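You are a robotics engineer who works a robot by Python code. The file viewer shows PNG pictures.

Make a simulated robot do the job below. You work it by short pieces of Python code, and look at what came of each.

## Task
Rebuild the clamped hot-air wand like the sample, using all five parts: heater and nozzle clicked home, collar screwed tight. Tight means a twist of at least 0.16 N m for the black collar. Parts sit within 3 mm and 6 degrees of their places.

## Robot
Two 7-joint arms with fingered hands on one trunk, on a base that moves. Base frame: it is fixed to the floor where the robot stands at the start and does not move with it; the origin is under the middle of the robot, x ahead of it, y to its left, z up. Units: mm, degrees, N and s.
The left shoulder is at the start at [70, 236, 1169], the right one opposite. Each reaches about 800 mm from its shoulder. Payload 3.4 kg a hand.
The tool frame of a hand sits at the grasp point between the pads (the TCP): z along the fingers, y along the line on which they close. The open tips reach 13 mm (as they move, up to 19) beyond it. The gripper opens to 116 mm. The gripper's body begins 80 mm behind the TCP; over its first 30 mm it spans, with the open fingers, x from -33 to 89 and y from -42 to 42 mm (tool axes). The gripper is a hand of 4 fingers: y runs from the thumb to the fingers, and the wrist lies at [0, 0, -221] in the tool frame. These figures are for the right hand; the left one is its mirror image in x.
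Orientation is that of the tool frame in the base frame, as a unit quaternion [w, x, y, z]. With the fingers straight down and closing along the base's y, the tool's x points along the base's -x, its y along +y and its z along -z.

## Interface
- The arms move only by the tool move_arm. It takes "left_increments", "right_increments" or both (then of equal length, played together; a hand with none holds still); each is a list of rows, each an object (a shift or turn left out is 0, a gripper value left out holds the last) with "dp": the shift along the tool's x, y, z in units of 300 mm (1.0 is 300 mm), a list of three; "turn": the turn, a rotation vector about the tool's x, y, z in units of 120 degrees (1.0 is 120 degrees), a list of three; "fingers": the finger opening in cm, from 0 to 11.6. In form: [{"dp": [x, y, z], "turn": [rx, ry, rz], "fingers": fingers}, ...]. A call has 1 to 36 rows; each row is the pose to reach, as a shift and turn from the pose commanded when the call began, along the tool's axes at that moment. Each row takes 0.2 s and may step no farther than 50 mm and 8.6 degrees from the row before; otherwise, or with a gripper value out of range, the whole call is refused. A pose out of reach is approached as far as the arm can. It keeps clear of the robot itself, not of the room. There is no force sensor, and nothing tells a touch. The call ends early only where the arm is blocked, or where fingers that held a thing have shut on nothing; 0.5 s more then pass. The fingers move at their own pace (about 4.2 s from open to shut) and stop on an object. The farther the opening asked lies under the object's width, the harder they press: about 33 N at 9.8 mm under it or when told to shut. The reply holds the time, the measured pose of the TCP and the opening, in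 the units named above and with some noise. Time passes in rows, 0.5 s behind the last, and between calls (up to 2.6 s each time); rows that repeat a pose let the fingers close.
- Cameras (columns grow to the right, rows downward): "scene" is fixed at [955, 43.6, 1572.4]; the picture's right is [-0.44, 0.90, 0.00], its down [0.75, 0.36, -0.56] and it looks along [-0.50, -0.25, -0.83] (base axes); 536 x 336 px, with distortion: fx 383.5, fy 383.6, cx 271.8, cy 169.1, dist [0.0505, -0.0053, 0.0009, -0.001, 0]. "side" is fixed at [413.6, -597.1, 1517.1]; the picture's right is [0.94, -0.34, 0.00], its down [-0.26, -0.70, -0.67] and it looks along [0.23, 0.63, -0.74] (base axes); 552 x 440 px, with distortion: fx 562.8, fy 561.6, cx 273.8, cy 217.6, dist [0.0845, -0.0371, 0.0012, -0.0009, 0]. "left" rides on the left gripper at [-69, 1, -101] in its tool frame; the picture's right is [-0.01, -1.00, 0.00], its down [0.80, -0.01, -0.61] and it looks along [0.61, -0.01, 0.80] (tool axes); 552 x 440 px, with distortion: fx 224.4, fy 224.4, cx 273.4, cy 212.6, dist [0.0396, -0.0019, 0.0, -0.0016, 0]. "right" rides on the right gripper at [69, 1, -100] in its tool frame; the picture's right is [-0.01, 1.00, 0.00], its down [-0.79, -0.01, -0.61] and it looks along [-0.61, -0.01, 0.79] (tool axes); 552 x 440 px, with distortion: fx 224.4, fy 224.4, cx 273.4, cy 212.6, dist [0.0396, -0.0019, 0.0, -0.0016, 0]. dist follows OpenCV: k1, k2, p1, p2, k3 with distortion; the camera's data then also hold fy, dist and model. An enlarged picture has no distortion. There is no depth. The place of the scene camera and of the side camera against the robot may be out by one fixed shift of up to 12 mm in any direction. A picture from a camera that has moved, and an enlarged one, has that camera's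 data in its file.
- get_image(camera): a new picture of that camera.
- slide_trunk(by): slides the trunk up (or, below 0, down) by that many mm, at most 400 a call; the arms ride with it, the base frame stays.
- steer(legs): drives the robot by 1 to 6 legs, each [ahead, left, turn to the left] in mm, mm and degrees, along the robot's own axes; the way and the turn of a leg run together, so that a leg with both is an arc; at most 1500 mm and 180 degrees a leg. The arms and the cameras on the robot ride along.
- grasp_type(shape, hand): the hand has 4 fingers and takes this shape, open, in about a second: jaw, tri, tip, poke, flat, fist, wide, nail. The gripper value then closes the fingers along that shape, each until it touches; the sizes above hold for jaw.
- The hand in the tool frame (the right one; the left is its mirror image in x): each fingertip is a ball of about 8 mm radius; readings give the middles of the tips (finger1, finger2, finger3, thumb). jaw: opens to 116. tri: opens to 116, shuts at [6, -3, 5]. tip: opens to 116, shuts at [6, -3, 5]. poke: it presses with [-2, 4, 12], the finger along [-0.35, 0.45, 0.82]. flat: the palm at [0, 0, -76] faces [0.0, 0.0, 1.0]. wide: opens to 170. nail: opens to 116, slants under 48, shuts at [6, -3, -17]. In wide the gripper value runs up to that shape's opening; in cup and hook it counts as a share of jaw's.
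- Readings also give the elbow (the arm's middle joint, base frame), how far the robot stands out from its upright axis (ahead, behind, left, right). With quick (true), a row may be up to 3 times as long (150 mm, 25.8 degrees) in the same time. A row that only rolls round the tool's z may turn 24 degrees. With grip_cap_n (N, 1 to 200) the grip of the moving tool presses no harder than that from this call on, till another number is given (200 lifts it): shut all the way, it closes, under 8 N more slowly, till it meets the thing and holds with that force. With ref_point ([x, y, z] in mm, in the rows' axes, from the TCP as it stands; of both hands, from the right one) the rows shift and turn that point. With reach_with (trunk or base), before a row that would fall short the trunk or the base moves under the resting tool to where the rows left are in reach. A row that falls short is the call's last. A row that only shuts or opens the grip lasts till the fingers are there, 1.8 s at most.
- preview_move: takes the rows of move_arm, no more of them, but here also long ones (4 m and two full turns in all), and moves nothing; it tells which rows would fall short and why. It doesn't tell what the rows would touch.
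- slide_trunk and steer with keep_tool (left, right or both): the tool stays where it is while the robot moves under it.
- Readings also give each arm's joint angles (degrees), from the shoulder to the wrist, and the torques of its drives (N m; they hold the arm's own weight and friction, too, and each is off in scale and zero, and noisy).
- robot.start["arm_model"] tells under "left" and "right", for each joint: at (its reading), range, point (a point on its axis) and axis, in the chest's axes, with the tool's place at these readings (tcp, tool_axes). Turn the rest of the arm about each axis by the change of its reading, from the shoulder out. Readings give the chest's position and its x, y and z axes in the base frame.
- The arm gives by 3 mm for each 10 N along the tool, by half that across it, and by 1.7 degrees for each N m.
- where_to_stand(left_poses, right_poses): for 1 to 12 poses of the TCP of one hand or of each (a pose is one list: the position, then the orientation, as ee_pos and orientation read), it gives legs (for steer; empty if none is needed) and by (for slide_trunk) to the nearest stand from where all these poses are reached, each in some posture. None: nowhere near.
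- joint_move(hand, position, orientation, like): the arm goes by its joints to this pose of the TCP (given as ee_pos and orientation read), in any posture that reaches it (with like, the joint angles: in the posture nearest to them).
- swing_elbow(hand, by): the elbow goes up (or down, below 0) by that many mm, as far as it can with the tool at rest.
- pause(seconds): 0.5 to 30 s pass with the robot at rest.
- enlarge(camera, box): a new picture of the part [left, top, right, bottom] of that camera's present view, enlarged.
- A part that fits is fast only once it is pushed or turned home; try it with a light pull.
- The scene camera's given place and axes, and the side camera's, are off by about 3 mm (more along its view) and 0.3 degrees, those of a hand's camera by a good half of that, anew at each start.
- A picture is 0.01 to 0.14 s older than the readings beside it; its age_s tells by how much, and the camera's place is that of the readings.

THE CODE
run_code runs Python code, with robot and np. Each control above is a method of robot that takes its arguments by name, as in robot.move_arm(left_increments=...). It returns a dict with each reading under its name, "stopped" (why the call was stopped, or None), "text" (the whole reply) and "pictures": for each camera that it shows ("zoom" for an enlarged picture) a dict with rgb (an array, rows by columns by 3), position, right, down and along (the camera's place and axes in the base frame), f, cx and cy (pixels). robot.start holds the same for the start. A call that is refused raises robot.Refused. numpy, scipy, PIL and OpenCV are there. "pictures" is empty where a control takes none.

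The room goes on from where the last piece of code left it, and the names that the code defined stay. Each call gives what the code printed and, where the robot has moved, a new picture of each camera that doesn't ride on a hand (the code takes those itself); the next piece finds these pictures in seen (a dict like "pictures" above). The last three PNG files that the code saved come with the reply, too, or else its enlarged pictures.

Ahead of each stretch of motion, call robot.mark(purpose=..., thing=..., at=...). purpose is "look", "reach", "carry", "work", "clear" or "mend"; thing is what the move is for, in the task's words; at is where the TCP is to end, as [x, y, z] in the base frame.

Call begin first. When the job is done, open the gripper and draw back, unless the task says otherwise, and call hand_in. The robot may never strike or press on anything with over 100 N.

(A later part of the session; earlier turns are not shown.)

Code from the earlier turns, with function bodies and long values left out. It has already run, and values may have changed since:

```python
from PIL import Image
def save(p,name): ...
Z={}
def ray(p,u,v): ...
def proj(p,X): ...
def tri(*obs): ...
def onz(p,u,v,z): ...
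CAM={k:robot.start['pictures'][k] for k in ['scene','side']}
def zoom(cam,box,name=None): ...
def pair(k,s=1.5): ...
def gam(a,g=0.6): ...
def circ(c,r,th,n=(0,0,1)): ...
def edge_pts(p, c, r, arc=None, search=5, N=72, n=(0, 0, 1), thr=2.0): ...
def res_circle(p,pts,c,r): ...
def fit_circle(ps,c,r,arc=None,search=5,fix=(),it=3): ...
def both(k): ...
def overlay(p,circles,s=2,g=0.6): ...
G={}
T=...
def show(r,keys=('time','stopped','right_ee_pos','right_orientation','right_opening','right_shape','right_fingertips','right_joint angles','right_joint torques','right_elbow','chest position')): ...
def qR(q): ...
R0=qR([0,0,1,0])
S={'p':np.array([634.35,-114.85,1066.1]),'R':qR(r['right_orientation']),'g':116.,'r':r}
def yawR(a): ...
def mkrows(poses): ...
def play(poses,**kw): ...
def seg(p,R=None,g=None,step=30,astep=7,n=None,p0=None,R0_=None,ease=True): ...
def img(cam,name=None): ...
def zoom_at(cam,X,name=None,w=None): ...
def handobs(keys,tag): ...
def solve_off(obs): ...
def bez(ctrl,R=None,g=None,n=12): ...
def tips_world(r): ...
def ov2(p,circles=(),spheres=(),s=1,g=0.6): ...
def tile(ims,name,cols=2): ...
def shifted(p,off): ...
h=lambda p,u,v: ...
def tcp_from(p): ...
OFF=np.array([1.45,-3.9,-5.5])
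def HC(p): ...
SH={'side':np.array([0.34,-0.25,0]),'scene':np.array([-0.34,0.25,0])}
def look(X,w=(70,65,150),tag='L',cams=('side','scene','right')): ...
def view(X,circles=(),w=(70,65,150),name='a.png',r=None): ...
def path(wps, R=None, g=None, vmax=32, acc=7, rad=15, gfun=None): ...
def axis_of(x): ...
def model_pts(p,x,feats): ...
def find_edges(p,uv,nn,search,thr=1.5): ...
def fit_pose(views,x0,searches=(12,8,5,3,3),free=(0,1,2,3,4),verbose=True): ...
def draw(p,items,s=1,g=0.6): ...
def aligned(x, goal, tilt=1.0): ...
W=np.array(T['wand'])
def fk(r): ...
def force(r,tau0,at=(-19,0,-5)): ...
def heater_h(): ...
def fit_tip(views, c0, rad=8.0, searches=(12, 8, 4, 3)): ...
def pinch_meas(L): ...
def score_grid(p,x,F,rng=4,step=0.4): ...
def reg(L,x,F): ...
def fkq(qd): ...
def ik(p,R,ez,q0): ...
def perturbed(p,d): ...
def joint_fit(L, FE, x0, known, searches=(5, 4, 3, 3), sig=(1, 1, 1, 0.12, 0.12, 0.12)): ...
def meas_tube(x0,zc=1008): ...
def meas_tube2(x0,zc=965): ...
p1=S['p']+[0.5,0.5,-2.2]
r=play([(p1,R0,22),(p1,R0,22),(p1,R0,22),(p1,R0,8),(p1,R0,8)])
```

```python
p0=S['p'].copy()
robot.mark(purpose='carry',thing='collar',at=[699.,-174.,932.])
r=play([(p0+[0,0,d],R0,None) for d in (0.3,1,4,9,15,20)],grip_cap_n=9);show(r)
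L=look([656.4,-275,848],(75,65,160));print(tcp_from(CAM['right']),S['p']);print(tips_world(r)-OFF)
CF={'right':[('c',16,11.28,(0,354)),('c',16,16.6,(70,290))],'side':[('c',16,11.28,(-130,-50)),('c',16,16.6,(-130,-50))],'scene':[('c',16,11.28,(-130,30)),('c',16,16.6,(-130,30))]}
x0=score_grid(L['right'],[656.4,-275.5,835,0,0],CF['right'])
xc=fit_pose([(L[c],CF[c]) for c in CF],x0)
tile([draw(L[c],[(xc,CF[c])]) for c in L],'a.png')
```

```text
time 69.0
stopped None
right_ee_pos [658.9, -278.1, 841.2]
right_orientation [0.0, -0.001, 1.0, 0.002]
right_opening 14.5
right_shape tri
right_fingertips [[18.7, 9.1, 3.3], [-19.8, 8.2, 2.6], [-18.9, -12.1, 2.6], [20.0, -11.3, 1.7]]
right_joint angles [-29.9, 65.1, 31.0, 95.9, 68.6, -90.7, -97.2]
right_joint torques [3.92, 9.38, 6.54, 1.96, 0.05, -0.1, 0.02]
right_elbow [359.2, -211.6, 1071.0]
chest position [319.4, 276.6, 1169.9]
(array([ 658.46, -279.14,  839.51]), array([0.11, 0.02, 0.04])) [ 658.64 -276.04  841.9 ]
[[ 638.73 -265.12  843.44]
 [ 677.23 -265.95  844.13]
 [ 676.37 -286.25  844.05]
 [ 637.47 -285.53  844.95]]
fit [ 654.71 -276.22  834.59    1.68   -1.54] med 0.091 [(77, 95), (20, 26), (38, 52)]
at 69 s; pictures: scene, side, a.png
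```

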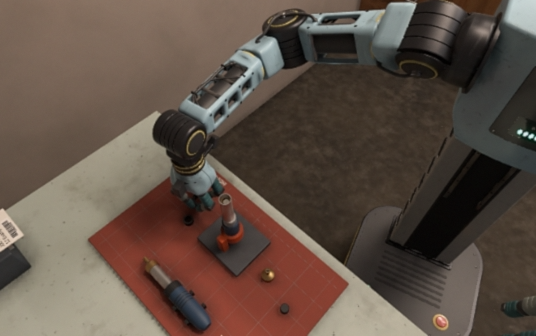

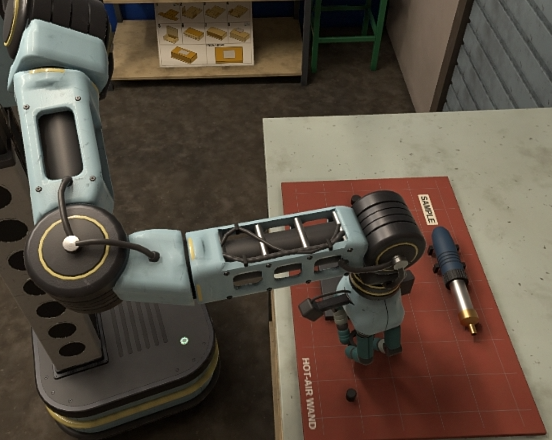

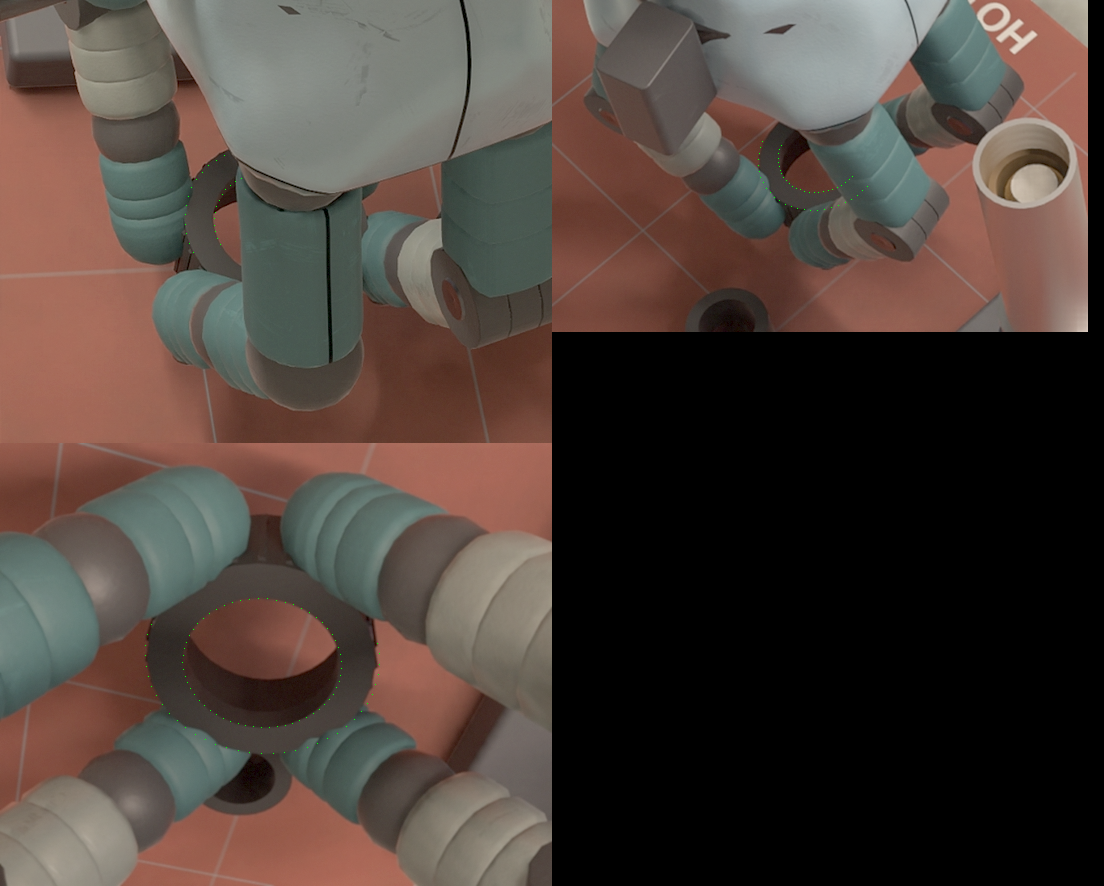

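```python
Ls=look([697.4,-171.8,962],(0,70,0),cams=('scene',))
TFull=[('c',68,9.55,(0,354)),('c',68,11.1,(0,354)),('s',8,65,11.1),('c',2,13.05,(-110,110))]
xt=fit_pose([(Ls['scene'],TFull)],[W[0],W[1],926,0,0],free=(0,1,3,4));print(xt[:3]+68*axis_of(xt))
Image.fromarray(draw(Ls['scene'],[(xt,TFull)],s=2)).save('b.png')
p0=S['p'].copy();tgt=np.array([W[0]+3.0,W[1]+0.8,1011])
r=play(path([p0+[0,0,70],tgt+[-25,-55,16],tgt+[0,0,12],tgt],yawR(25),rad=35,vmax=36));show(r)
L=look([697.4,-171.8,995],(90,70,160));print(tcp_from(CAM['right']),S['p'])
tile([draw(L[c],[(xt,TFull),(np.array([W[0],W[1],1003.7,0,0]),[('c',16,11.28,(0,354)),('c',16,16.6,(0,354))])]) for c in L],'a.png')
```

```text
fit [ 697.47 -172.93  926.     -0.11   -0.15] med 0.056 [(244, 248)]
[ 697.34 -173.11  994.  ]
time 72.6
stopped None
right_ee_pos [699.1, -170.3, 1010.3]
right_orientation [-0.003, -0.215, 0.977, 0.001]
right_opening 14.5
right_shape tri
right_fingertips [[18.7, 9.1, 3.3], [-19.8, 8.2, 2.6], [-18.9, -12.1, 2.6], [20.0, -11.3, 1.7]]
right_joint angles [-22.9, 86.1, 36.5, 109.8, 91.1, -104.1, -96.9]
right_joint torques [5.38, 8.15, 6.5, 0.22, -0.05, -0.02, -0.02]
right_elbow [411.5, -231.6, 1158.9]
chest position [319.7, 276.8, 1169.9]
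(array([ 699.32, -171.63, 1010.9 ]), array([ 0.01,  0.3 , 24.81])) [ 700.37 -170.95 1011.  ]
at 73 s; pictures: scene, side, b.png, a.png
```

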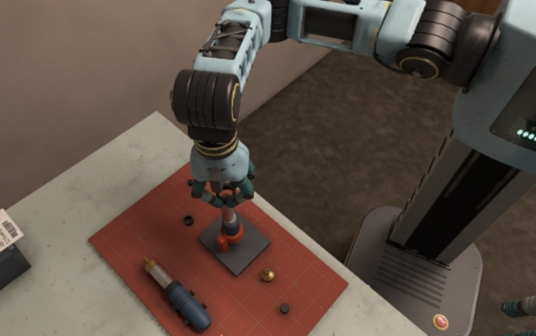

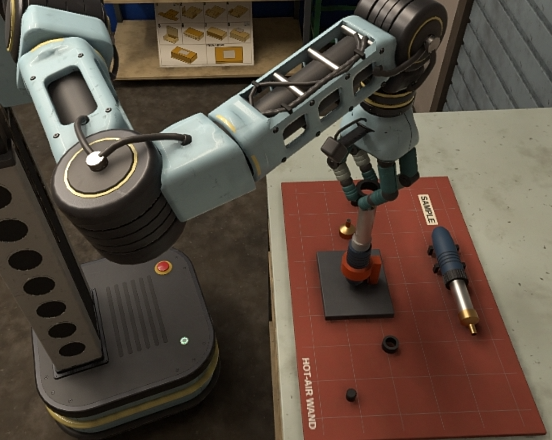

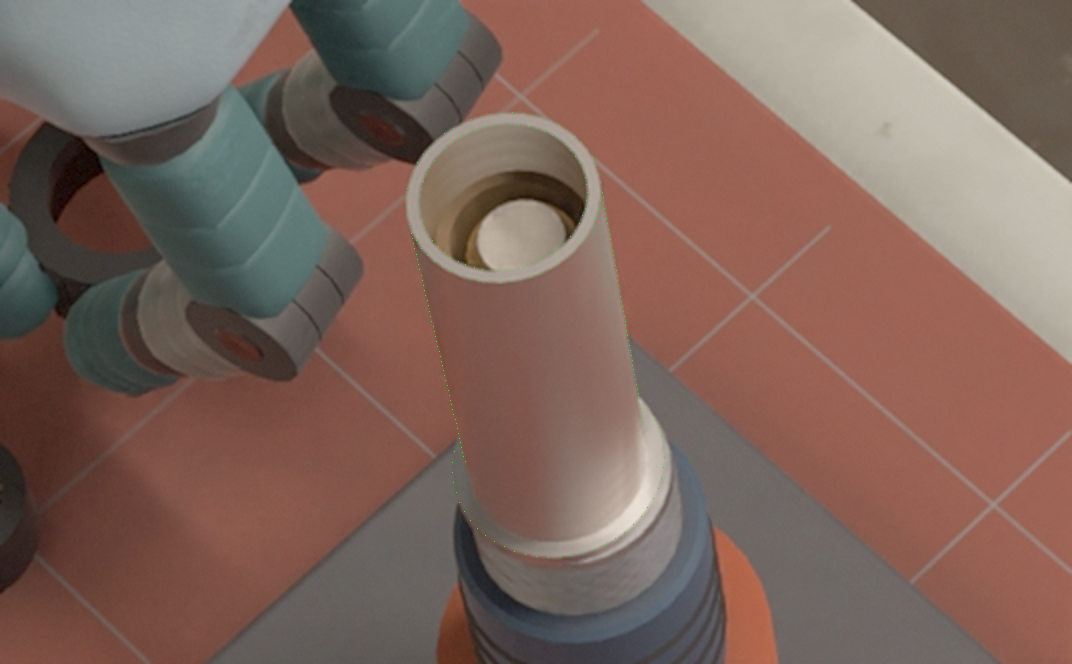

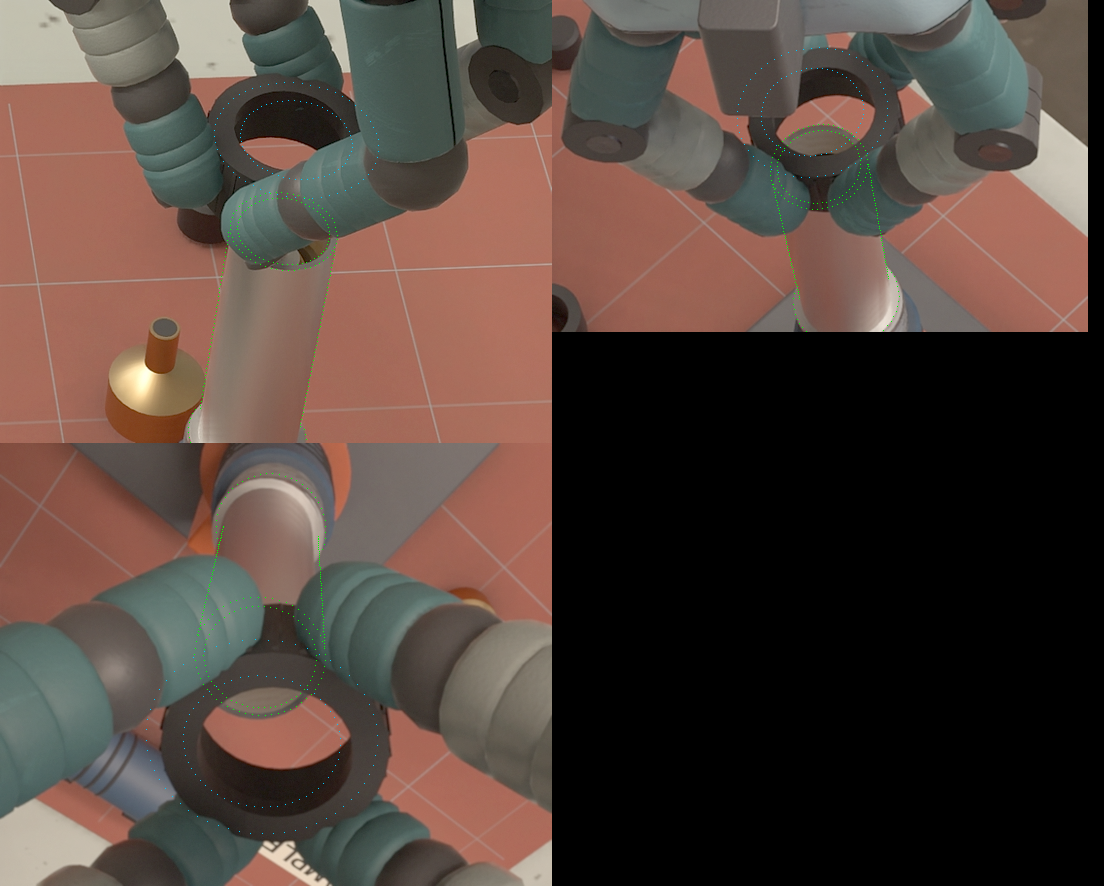

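```python
for cam in ['side','scene']:
    p=shifted(Z['collar_'+cam],SH[cam]);c=G['collar_in',cam][:3]-SH[cam]
    print(cam,'bottom inner',fit_circle([p],[c[0],c[1],814.1],13.6,(140,220),search=8,fix=(0,1,2)))
    print(cam,'lip',fit_circle([p],[c[0],c[1],826],11.28,(130,230),search=8,fix=(0,1,3)) if cam=='side' else '')
p=Z['collar_side'];a=p['rgb'][100:340,160:400].astype(float);a=np.clip((a/90)**0.6,0,1)*255
Image.fromarray(a.astype(np.uint8)).resize((900,900),Image.BICUBIC).save('b.png')
```

```text
side bottom inner (array([ 656.33, -273.62,  814.1 ,   13.5 ]), 0.042, [72])
side lip (array([ 656.33, -273.62,  826.26,   11.28]), 0.034, [72])
scene bottom inner (array([ 656.58, -273.73,  814.1 ,   13.53]), 0.045, [51])
scene lip
at 73 s; pictures: b.png
```

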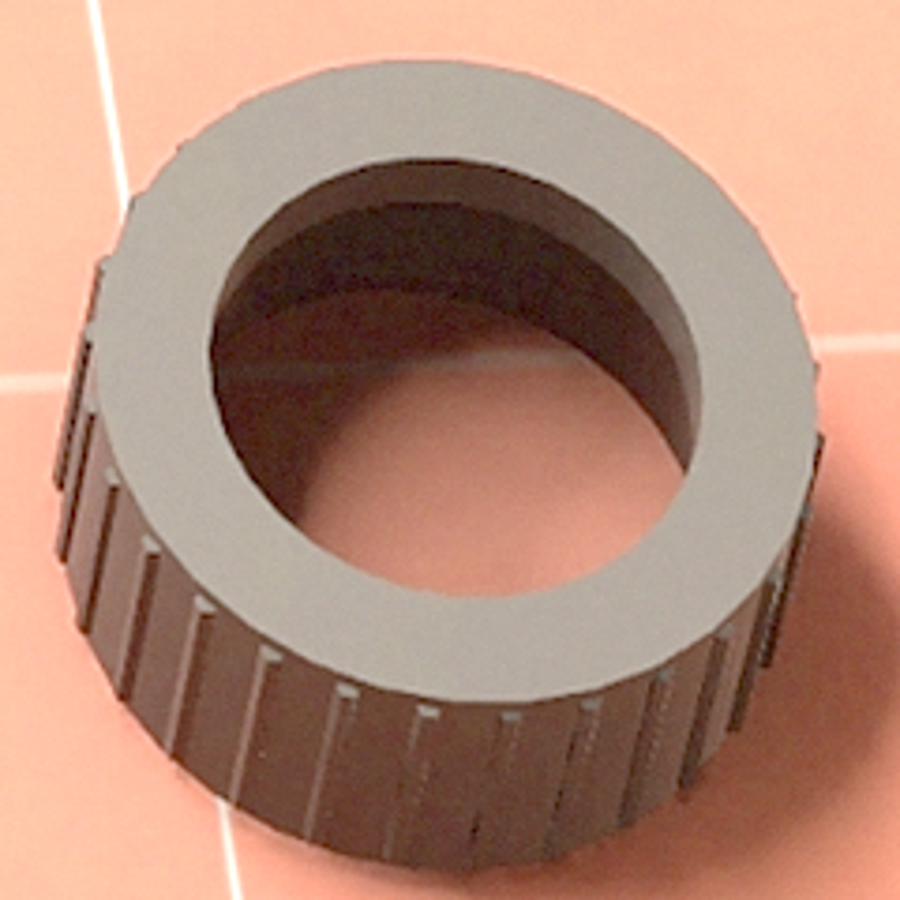

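```python
CF={'side':[('c',16,11.28,(110,330)),('c',16,16.6,(130,300)),('c',0,13.5,(140,220))],
    'scene':[('c',16,11.28,(-70,190)),('c',16,16.6,(-70,190)),('c',0,13.5,(130,205))],
    'right':[('c',16,11.28,(0,354)),('c',16,16.6,(70,290)),('c',0,13.5,(135,225))]}
TV={'side':[('s',8,55,11.05)],'scene':[('s',8,45,11.05)]}
def meas_collar(L,x0):
    x=score_grid(L['scene'],x0,CF['scene'])
    x=fit_pose([(L[c],CF[c]) for c in ('side','scene')],x,(10,8,5),free=(0,1,2),verbose=False)
    x=fit_pose([(L[c],CF[c]) for c in ('side','scene')],x,(5,3,3))
    reg(L,x,CF['right'])
    x=joint_fit(L,CF,x,[],sig=(3,3,3,.3,.3,.3))
    print('lip',x[:3]+12*axis_of(x))
    return x
xc=meas_collar(L,[696.5,-170,1003.7,0,0])
TV={'side':[('s',8,55,11.05),('c',68,11.05,(10,80)),('c',68,9.55,(10,70))],'scene':[('s',8,45,11.05),('c',68,11.05,(140,220)),('c',68,9.55,(140,220))]}
xt=fit_pose([(L[c],TV[c]) for c in TV]+[(Ls['scene'],TFull)],xt,(4,3,3));TT=xt[:3]+68*axis_of(xt);print('tube top',TT)
tile([draw(L[c],[(xc,CF[c])]+([(xt,TV[c])] if c in TV else [])) for c in L],'a.png')
```

```text
fit [ 696.49 -169.18 1004.51    0.8    -0.94] med 0.103 [(71, 77), (84, 98)]
hand cam reg [ 1.08 -0.09]
joint [ 696.54 -169.23 1004.51    0.66   -1.12] cam [ 0.03 -0.08  0.73 -0.09  0.19  0.  ] [0.053, 0.156, 0.038]
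lip [ 696.68 -169.46 1016.5 ]
fit [ 697.48 -172.92  925.96   -0.11   -0.2 ] med 0.058 [(97, 99), (76, 86), (242, 248)]
tube top [ 697.35 -173.16  993.96]
at 73 s; pictures: a.png
```

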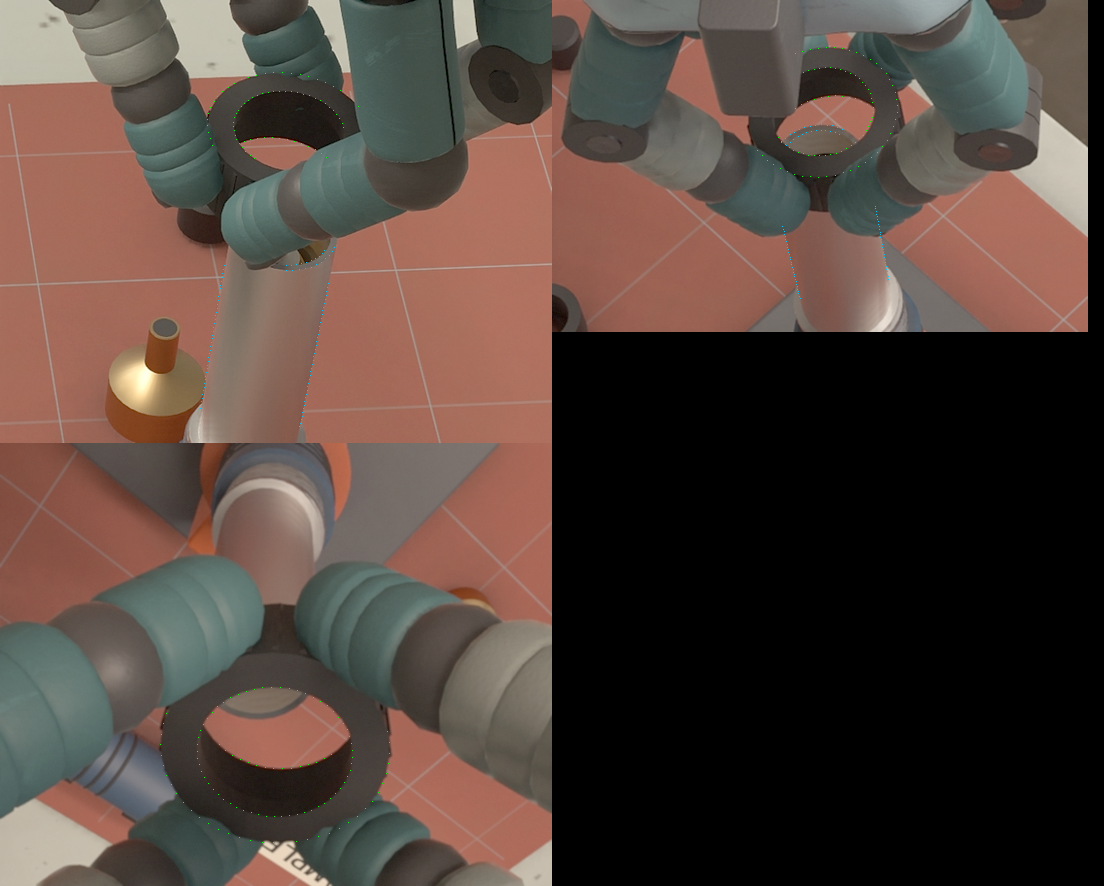

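```python
pn,Rn=aligned(xc,[TT[0]-0.15,TT[1]+0.4,998.5],tilt=0.9);print(pn-S['p'])
r=play(seg(pn,Rn,n=2,ease=False)+[(pn+[0,0,-d],Rn,None) for d in (3,7,11,13.5,13.5)]);show(r,('stopped','right_ee_pos','right_joint torques'))
tau0=np.array(r['right_joint torques'])
L=look([697.4,-171.8,990],(75,60,150));print(tcp_from(CAM['right']),S['p'])
CF={'side':[('c',16,11.28,(110,330)),('c',16,16.6,(130,300))],
    'scene':[('c',16,11.28,(-70,190)),('c',16,16.6,(-70,190))],
    'right':[('c',16,11.28,(0,354)),('c',16,16.6,(70,290))]}
xc=meas_collar(L,[TT[0],TT[1],985,0,0])
TTop=[('c',68,9.55,(100,260)),('c',68,11.05,(120,240))]
tile([draw(L[c],[(xc,CF[c]),(xt,TTop)]) for c in L],'a.png')
```

```text
[ 0.54 -3.32 -6.02]
stopped None
right_ee_pos [701.5, -174.7, 991.0]
right_joint torques [5.3, 7.94, 6.27, 0.32, -0.11, 0.04, -0.02]
(array([ 699.72, -178.12,  990.91]), array([-1.06, -0.17, 24.86])) [ 700.91 -174.27  991.48]
fit [ 698.35 -173.99  985.75   -0.08    0.91] med 0.066 [(59, 64), (67, 86)]
hand cam reg [-1.15 -2.43]
joint [ 698.32 -173.88  985.72   -0.02    0.35] cam [-1.25 -0.19  1.6  -0.12 -0.02  0.  ] [0.051, 0.094, 0.069]
lip [ 698.32 -173.8   997.71]
at 74 s; pictures: scene, side, a.png
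```

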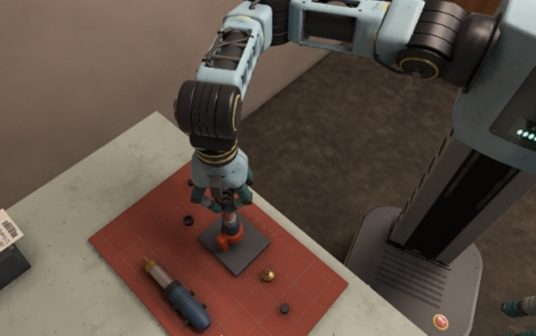

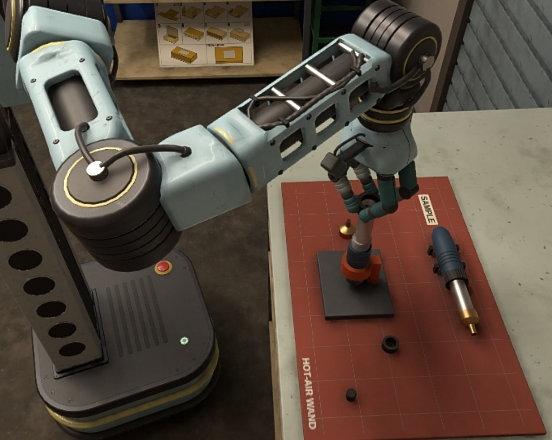

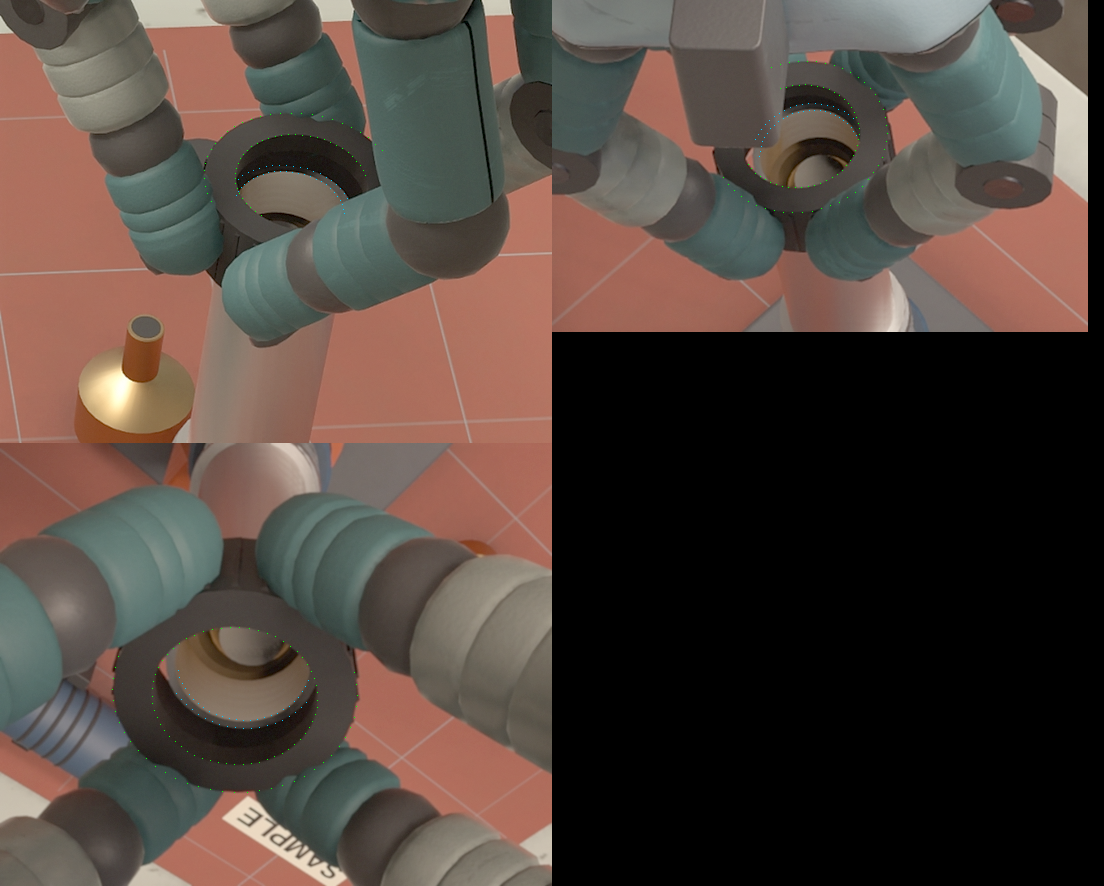

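```python
pn=S['p']+[-0.7,0.45,-2.0]
r=play([(pn,S['R'],None)]*2);show(r,('stopped','right_ee_pos','right_joint torques'))
def mc(z):
    global xc,L
    L=look([697.4,-171.8,z+7],(75,60,150));print(tcp_from(CAM['right']),S['p'])
    xc=meas_collar(L,[TT[0],TT[1],z,0,0])
    tile([draw(L[c],[(xc,CF[c]),(xt,TTop)]) for c in L],'a.png')
mc(983.2)
y=fit_pose([(L[c],[('c',68,9.55,(130,230))]) for c in L],xt,(4,3,3),free=(0,1));print('tube top',y[:3]+68*axis_of(y))
```

```text
stopped None
right_ee_pos [700.0, -174.3, 988.8]
right_joint torques [5.2, 7.91, 6.36, 0.54, -0.11, 0.02, 0.03]
(array([ 699.05, -176.  ,  987.71]), array([-1.1 , -0.18, 24.85])) [ 700.21 -173.82  989.48]
fit [ 697.84 -173.64  982.6     0.11    0.47] med 0.069 [(61, 64), (73, 86)]
hand cam reg [-1.17 -0.75]
joint [ 697.83 -173.59  982.58    0.11    0.24] cam [-0.98 -0.41  1.54 -0.07 -0.01 -0.  ] [0.048, 0.088, 0.067]
lip [ 697.85 -173.54  994.58]
fit [ 697.79 -173.03  925.96   -0.11   -0.2 ] med 0.054 [(16, 16), (10, 16), (16, 16)]
tube top [ 697.67 -173.27  993.96]
at 75 s; pictures: scene, side, a.png
```

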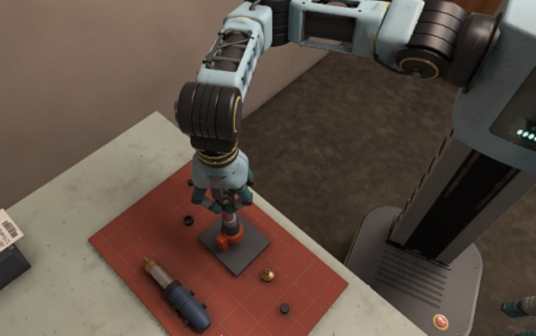

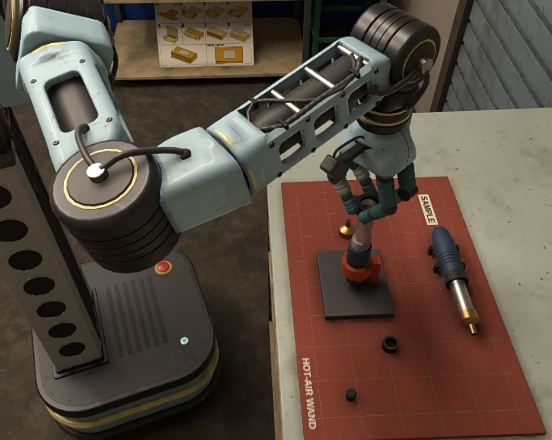

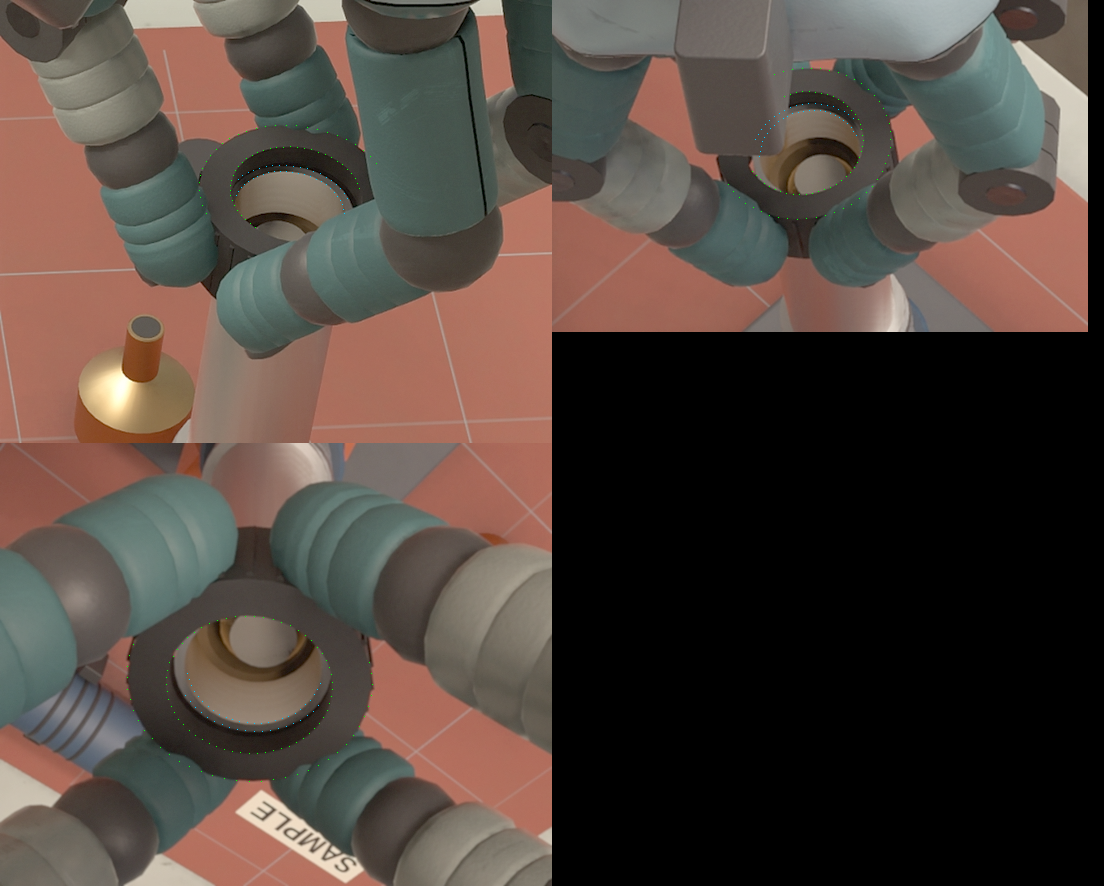

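```python
pn=S['p']+[-0.3,0.3,0]
r=play([(pn+[0,0,-d],S['R'],None) for d in (0,0.5,1.8,3.2)]);show(r,('stopped','right_ee_pos','right_joint torques','right_fingertips'));print(force(r,tau0))
mc(979.5)
y=fit_pose([(L[c],[('c',68,9.55,(120,240))]) for c in L],xt,(4,3,3),free=(0,1));print('tube top',y[:3]+68*axis_of(y))
```

```text
stopped None
right_ee_pos [699.5, -174.4, 986.8]
right_joint torques [5.22, 7.87, 6.23, 0.52, -0.11, 0.06, -0.01]
right_fingertips [[18.7, 9.1, 3.3], [-19.8, 8.2, 2.6], [-18.9, -12.1, 2.6], [20.0, -11.3, 1.7]]
[-0.05 -0.12  0.19]
(array([ 698.94, -176.14,  986.35]), array([-1.12, -0.3 , 24.7 ])) [ 699.91 -173.52  986.28]
fit [ 697.42 -173.24  980.75   -0.03    1.19] med 0.062 [(59, 64), (72, 86)]
hand cam reg [-0.51 -1.29]
joint [ 697.41 -173.1   980.68   -0.02    0.51] cam [-0.53 -0.05  0.96 -0.15  0.01  0.  ] [0.045, 0.094, 0.057]
lip [ 697.4  -172.99  992.68]
fit [ 697.92 -172.95  925.96   -0.11   -0.2 ] med 0.059 [(20, 20), (4, 20), (20, 20)]
tube top [ 697.8  -173.19  993.96]
at 76 s; pictures: scene, side, a.png
```

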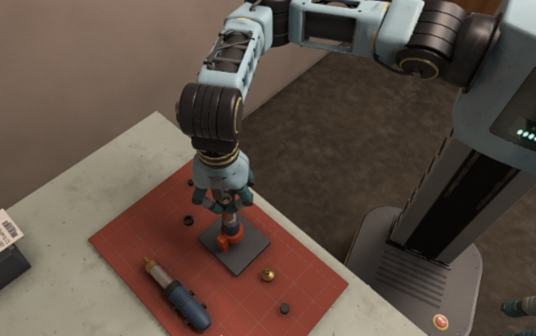

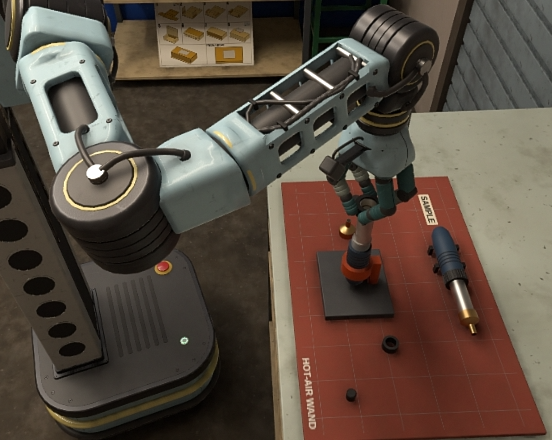

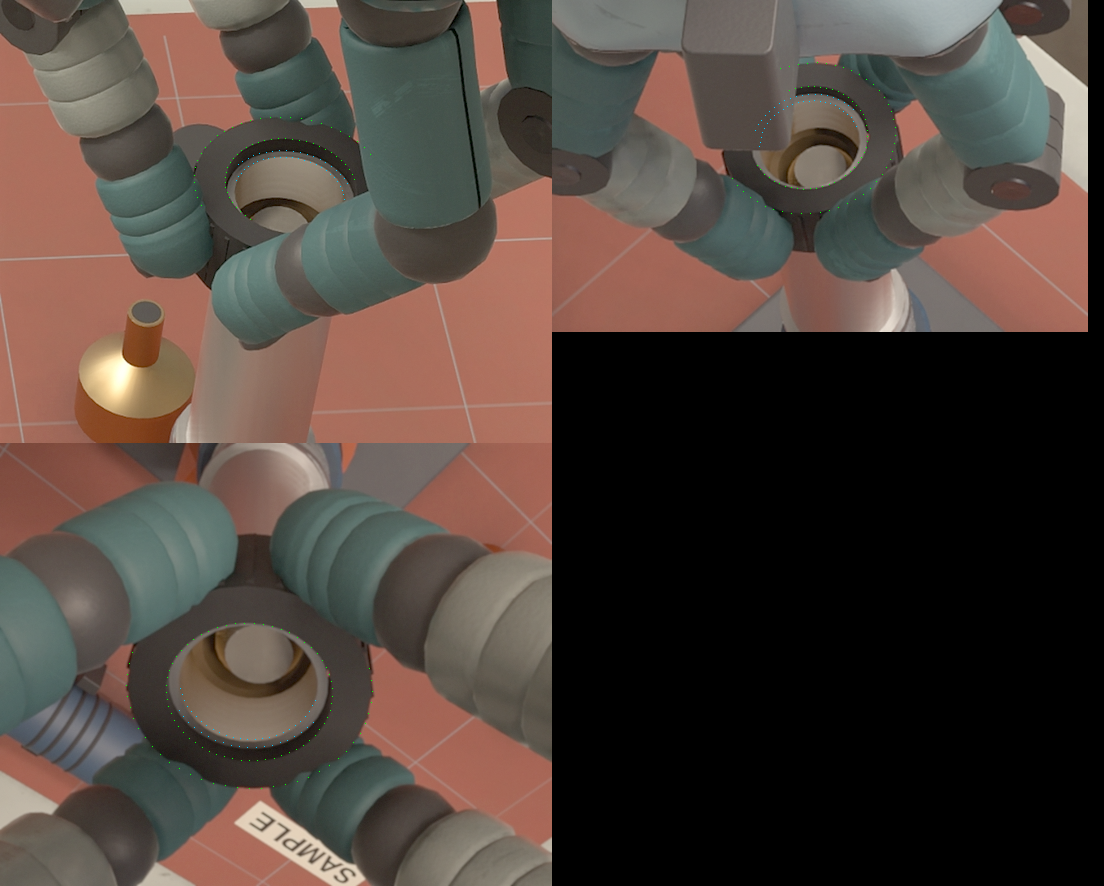

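```python
p0=S['p'].copy()
ds=(1.5,4,8,14,21,28,35,41,45,47.5,48.6,48.8)
r=play([(p0+np.array([0.0,1.15,0])*np.clip((d-20)/25,0,1)+[0,0,-d],S['R'],None) for d in ds]);show(r,('stopped','right_ee_pos','right_joint angles','right_joint torques','right_fingertips'));print(force(r,tau0))
L=look([697.4,-171.8,950],(85,70,160));print(tcp_from(CAM['right']),S['p'])
xg=np.array([W[0],W[1],931,0,0]);xg2=np.array([W[0],W[1],926,0,0])
CO=[('c',16,16.6,(0,354))];TO=[('c',68,9.55,(0,354)),('s',22,65,11.05)]
tile([draw(L[c],[(xg,CO),(xg2,TO)]) for c in L],'a.png')
```

```text
stopped None
right_ee_pos [699.3, -174.4, 937.9]
right_joint angles [-31.4, 82.7, 33.4, 111.5, 83.6, -93.7, -97.5]
right_joint torques [5.09, 7.39, 6.43, 0.75, -0.09, 0.07, 0.03]
right_fingertips [[18.7, 9.1, 3.3], [-19.8, 8.2, 2.6], [-18.9, -12.1, 2.6], [20.0, -11.3, 1.7]]
[-0.06 -0.36  0.09]
(array([ 700.09, -175.04,  938.21]), array([-1.11, -0.19, 24.82])) [ 699.91 -172.37  937.48]
at 79 s; pictures: scene, side, a.png
```

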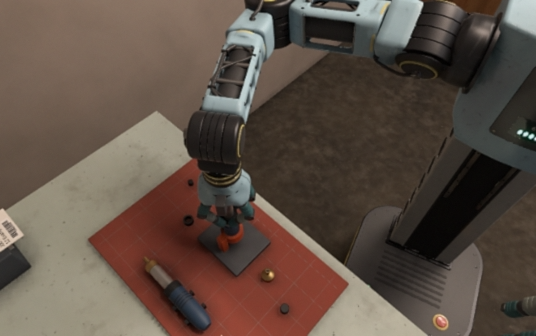

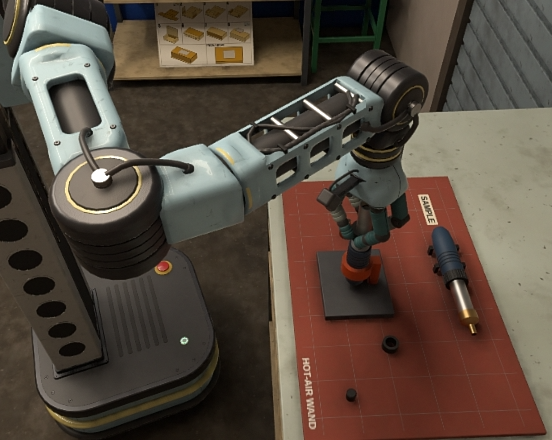

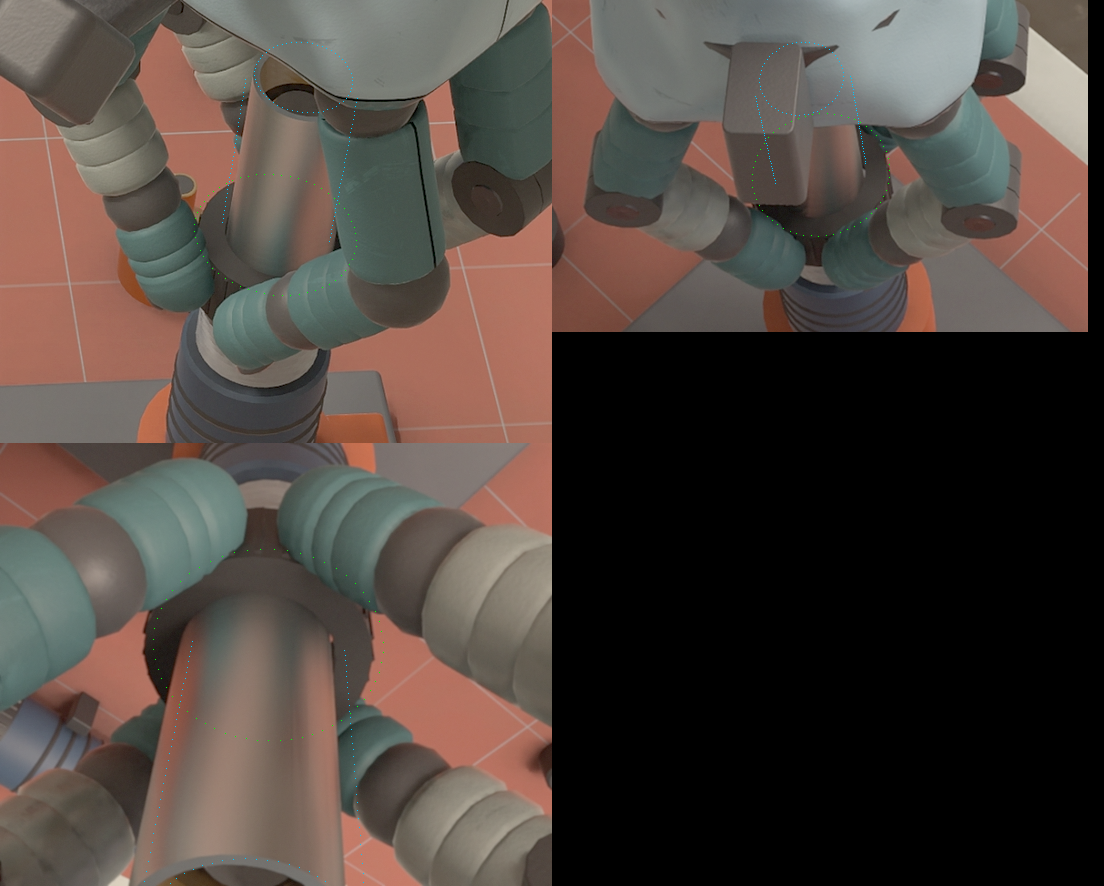

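```python
CF2={'side':[('c',16,16.6,(-125,-25)),('c',16,11.28,(-90,0))],'scene':[('c',16,16.6,(-45,130)),('c',16,11.28,(0,90))]}
TV2={'side':[('s',24,65,11.05,(-1,)),('c',68,11.05,(-100,0)),('c',68,9.55,(-100,0))],'scene':[('s',24,48,11.05,(1,))]}
def mc2(z,new=True):
    global L,xc,xt
    if new: L=look([697.4,-171.8,950],(85,70,160));print(tcp_from(CAM['right']),S['p'])
    xc=fit_pose([(L[c],CF2[c]) for c in CF2],[W[0],W[1]-0.3,z,0,0],(8,5,3,3),free=(0,1,2))
    xt=fit_pose([(L[c],TV2[c]) for c in TV2],[W[0],W[1]-0.3,926,0,0],(8,5,3,3),free=(0,1,3,4));print('tube top',xt[:3]+68*axis_of(xt))
    tile([draw(L[c],[(xc,CF2[c]),(xt,TV2[c])] if c in CF2 else []) for c in L],'a.png')
mc2(931.5,False)
```

```text
fit [ 698.08 -172.27  931.19    0.      0.  ] med 0.112 [(30, 31), (35, 44)]
fit [ 699.08 -171.16  926.     -0.86   -1.39] med 0.056 [(65, 66), (16, 20)]
tube top [ 698.06 -172.82  993.97]
at 79 s; pictures: a.png
```

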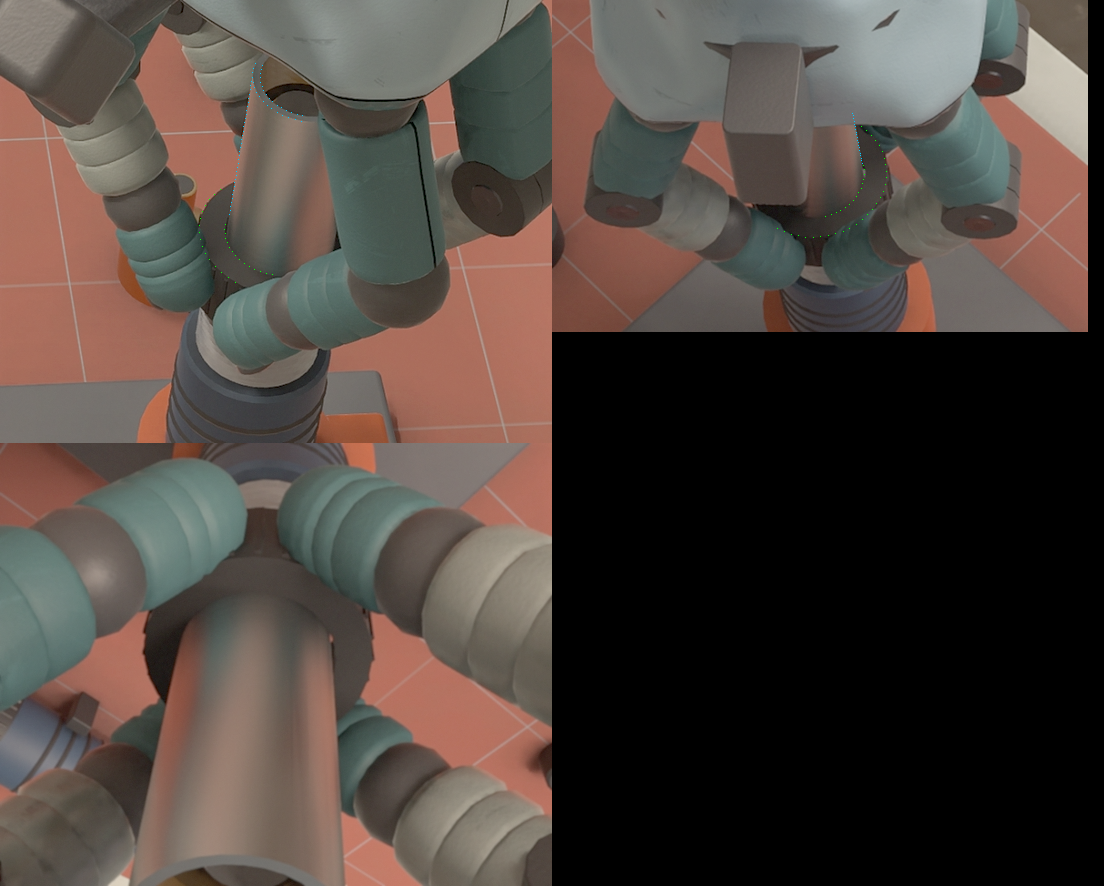

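```python
tau0=np.array([5.12,7.45,6.38,0.72,-0.1,0.05,0.0])
pn=S['p']+[-0.6,0.45,0]
r=play([(pn+[0,0,-d],S['R'],None) for d in (0.7,2,3.5,5,6.5,8,9)]);show(r,('stopped','right_ee_pos','right_joint torques','right_fingertips'));print(force(r,tau0))
mc2(922.7)
```

```text
stopped None
right_ee_pos [698.9, -174.3, 927.7]
right_joint torques [5.18, 7.36, 6.42, 0.34, -0.1, 0.02, -0.03]
right_fingertips [[18.7, 9.1, 3.3], [-19.8, 8.2, 2.6], [-18.9, -12.1, 2.6], [20.0, -11.3, 1.7]]
[ 0.09  0.23 -0.05]
(array([ 697.97, -174.8 ,  927.63]), array([-1.1 , -0.19, 24.85])) [ 699.31 -171.92  928.48]
fit [ 697.26 -171.57  921.82    0.      0.  ] med 0.101 [(29, 31), (37, 44)]
fit [ 698.33 -170.51  926.     -0.64   -0.99] med 0.044 [(56, 66), (11, 20)]
tube top [ 697.57 -171.69  993.99]
at 80 s; pictures: scene, side, a.png
```

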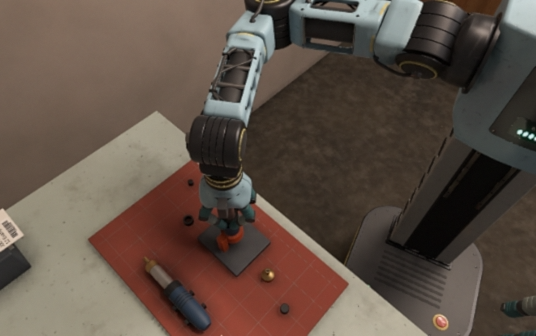

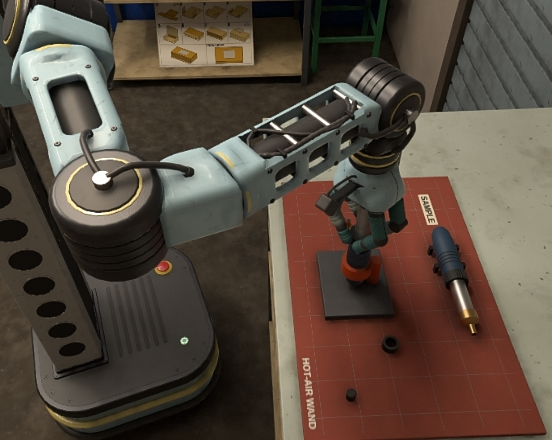

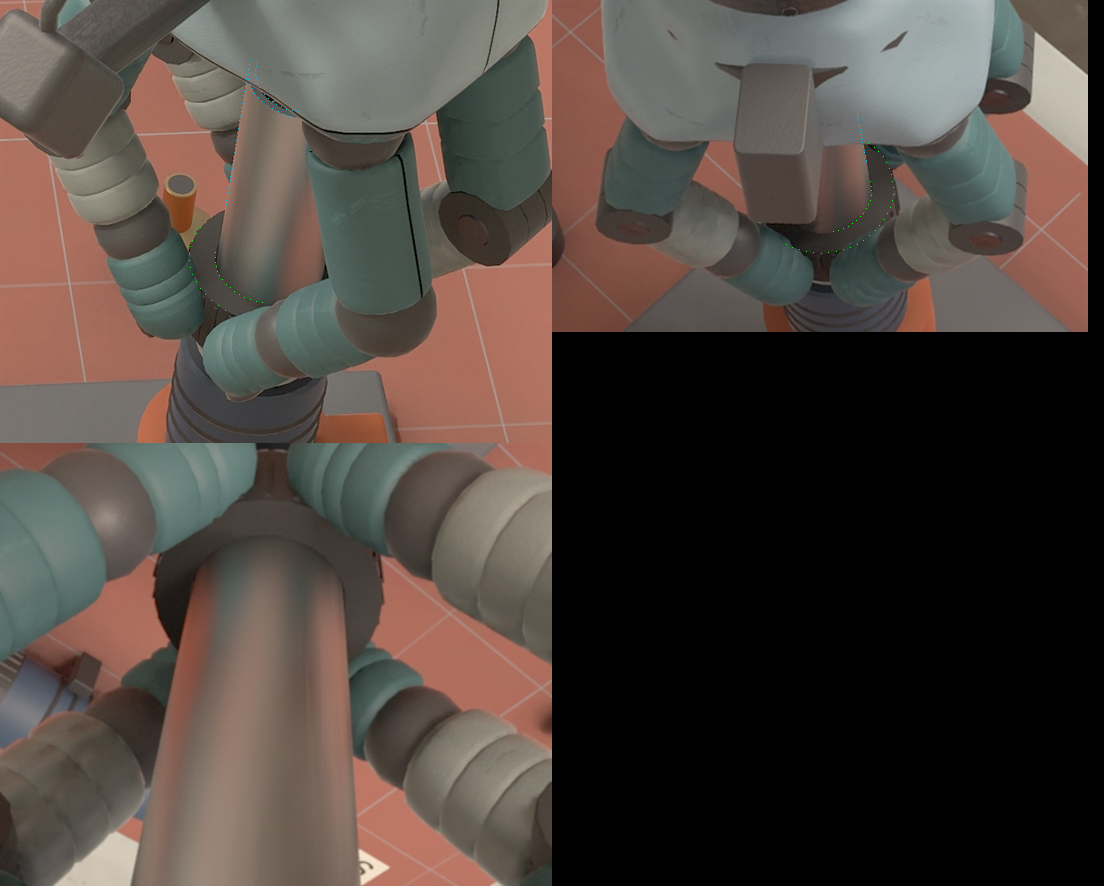

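```python
pn=S['p'].copy()
r=play([(pn+[0,0,-d],S['R'],None) for d in (1.5,3,4.2)]);show(r,('stopped','right_ee_pos','right_joint angles','right_joint torques','right_fingertips'));print(force(r,tau0))
mc2(919)
```

```text
stopped None
right_ee_pos [699.6, -173.1, 926.5]
right_joint angles [-32.0, 82.2, 32.2, 111.7, 82.5, -92.0, -97.4]
right_joint torques [3.19, 7.04, 4.03, 0.87, 0.39, -0.12, 0.03]
right_fingertips [[18.3, 9.7, 1.8], [-19.8, 8.2, 2.6], [-18.9, -12.1, 2.6], [20.0, -11.3, 1.7]]
[ 1.72 -1.62  5.42]
(array([ 698.79, -174.28,  926.14]), array([-1.2 , -0.31, 24.88])) [ 699.31 -171.92  924.28]
fit [ 697.41 -171.77  920.65    0.      0.  ] med 0.099 [(29, 31), (39, 44)]
fit [ 698.31 -170.46  926.     -0.67   -1.13] med 0.031 [(51, 66), (12, 20)]
tube top [ 697.52 -171.79  993.98]
at 81 s; pictures: scene, side, a.png
```

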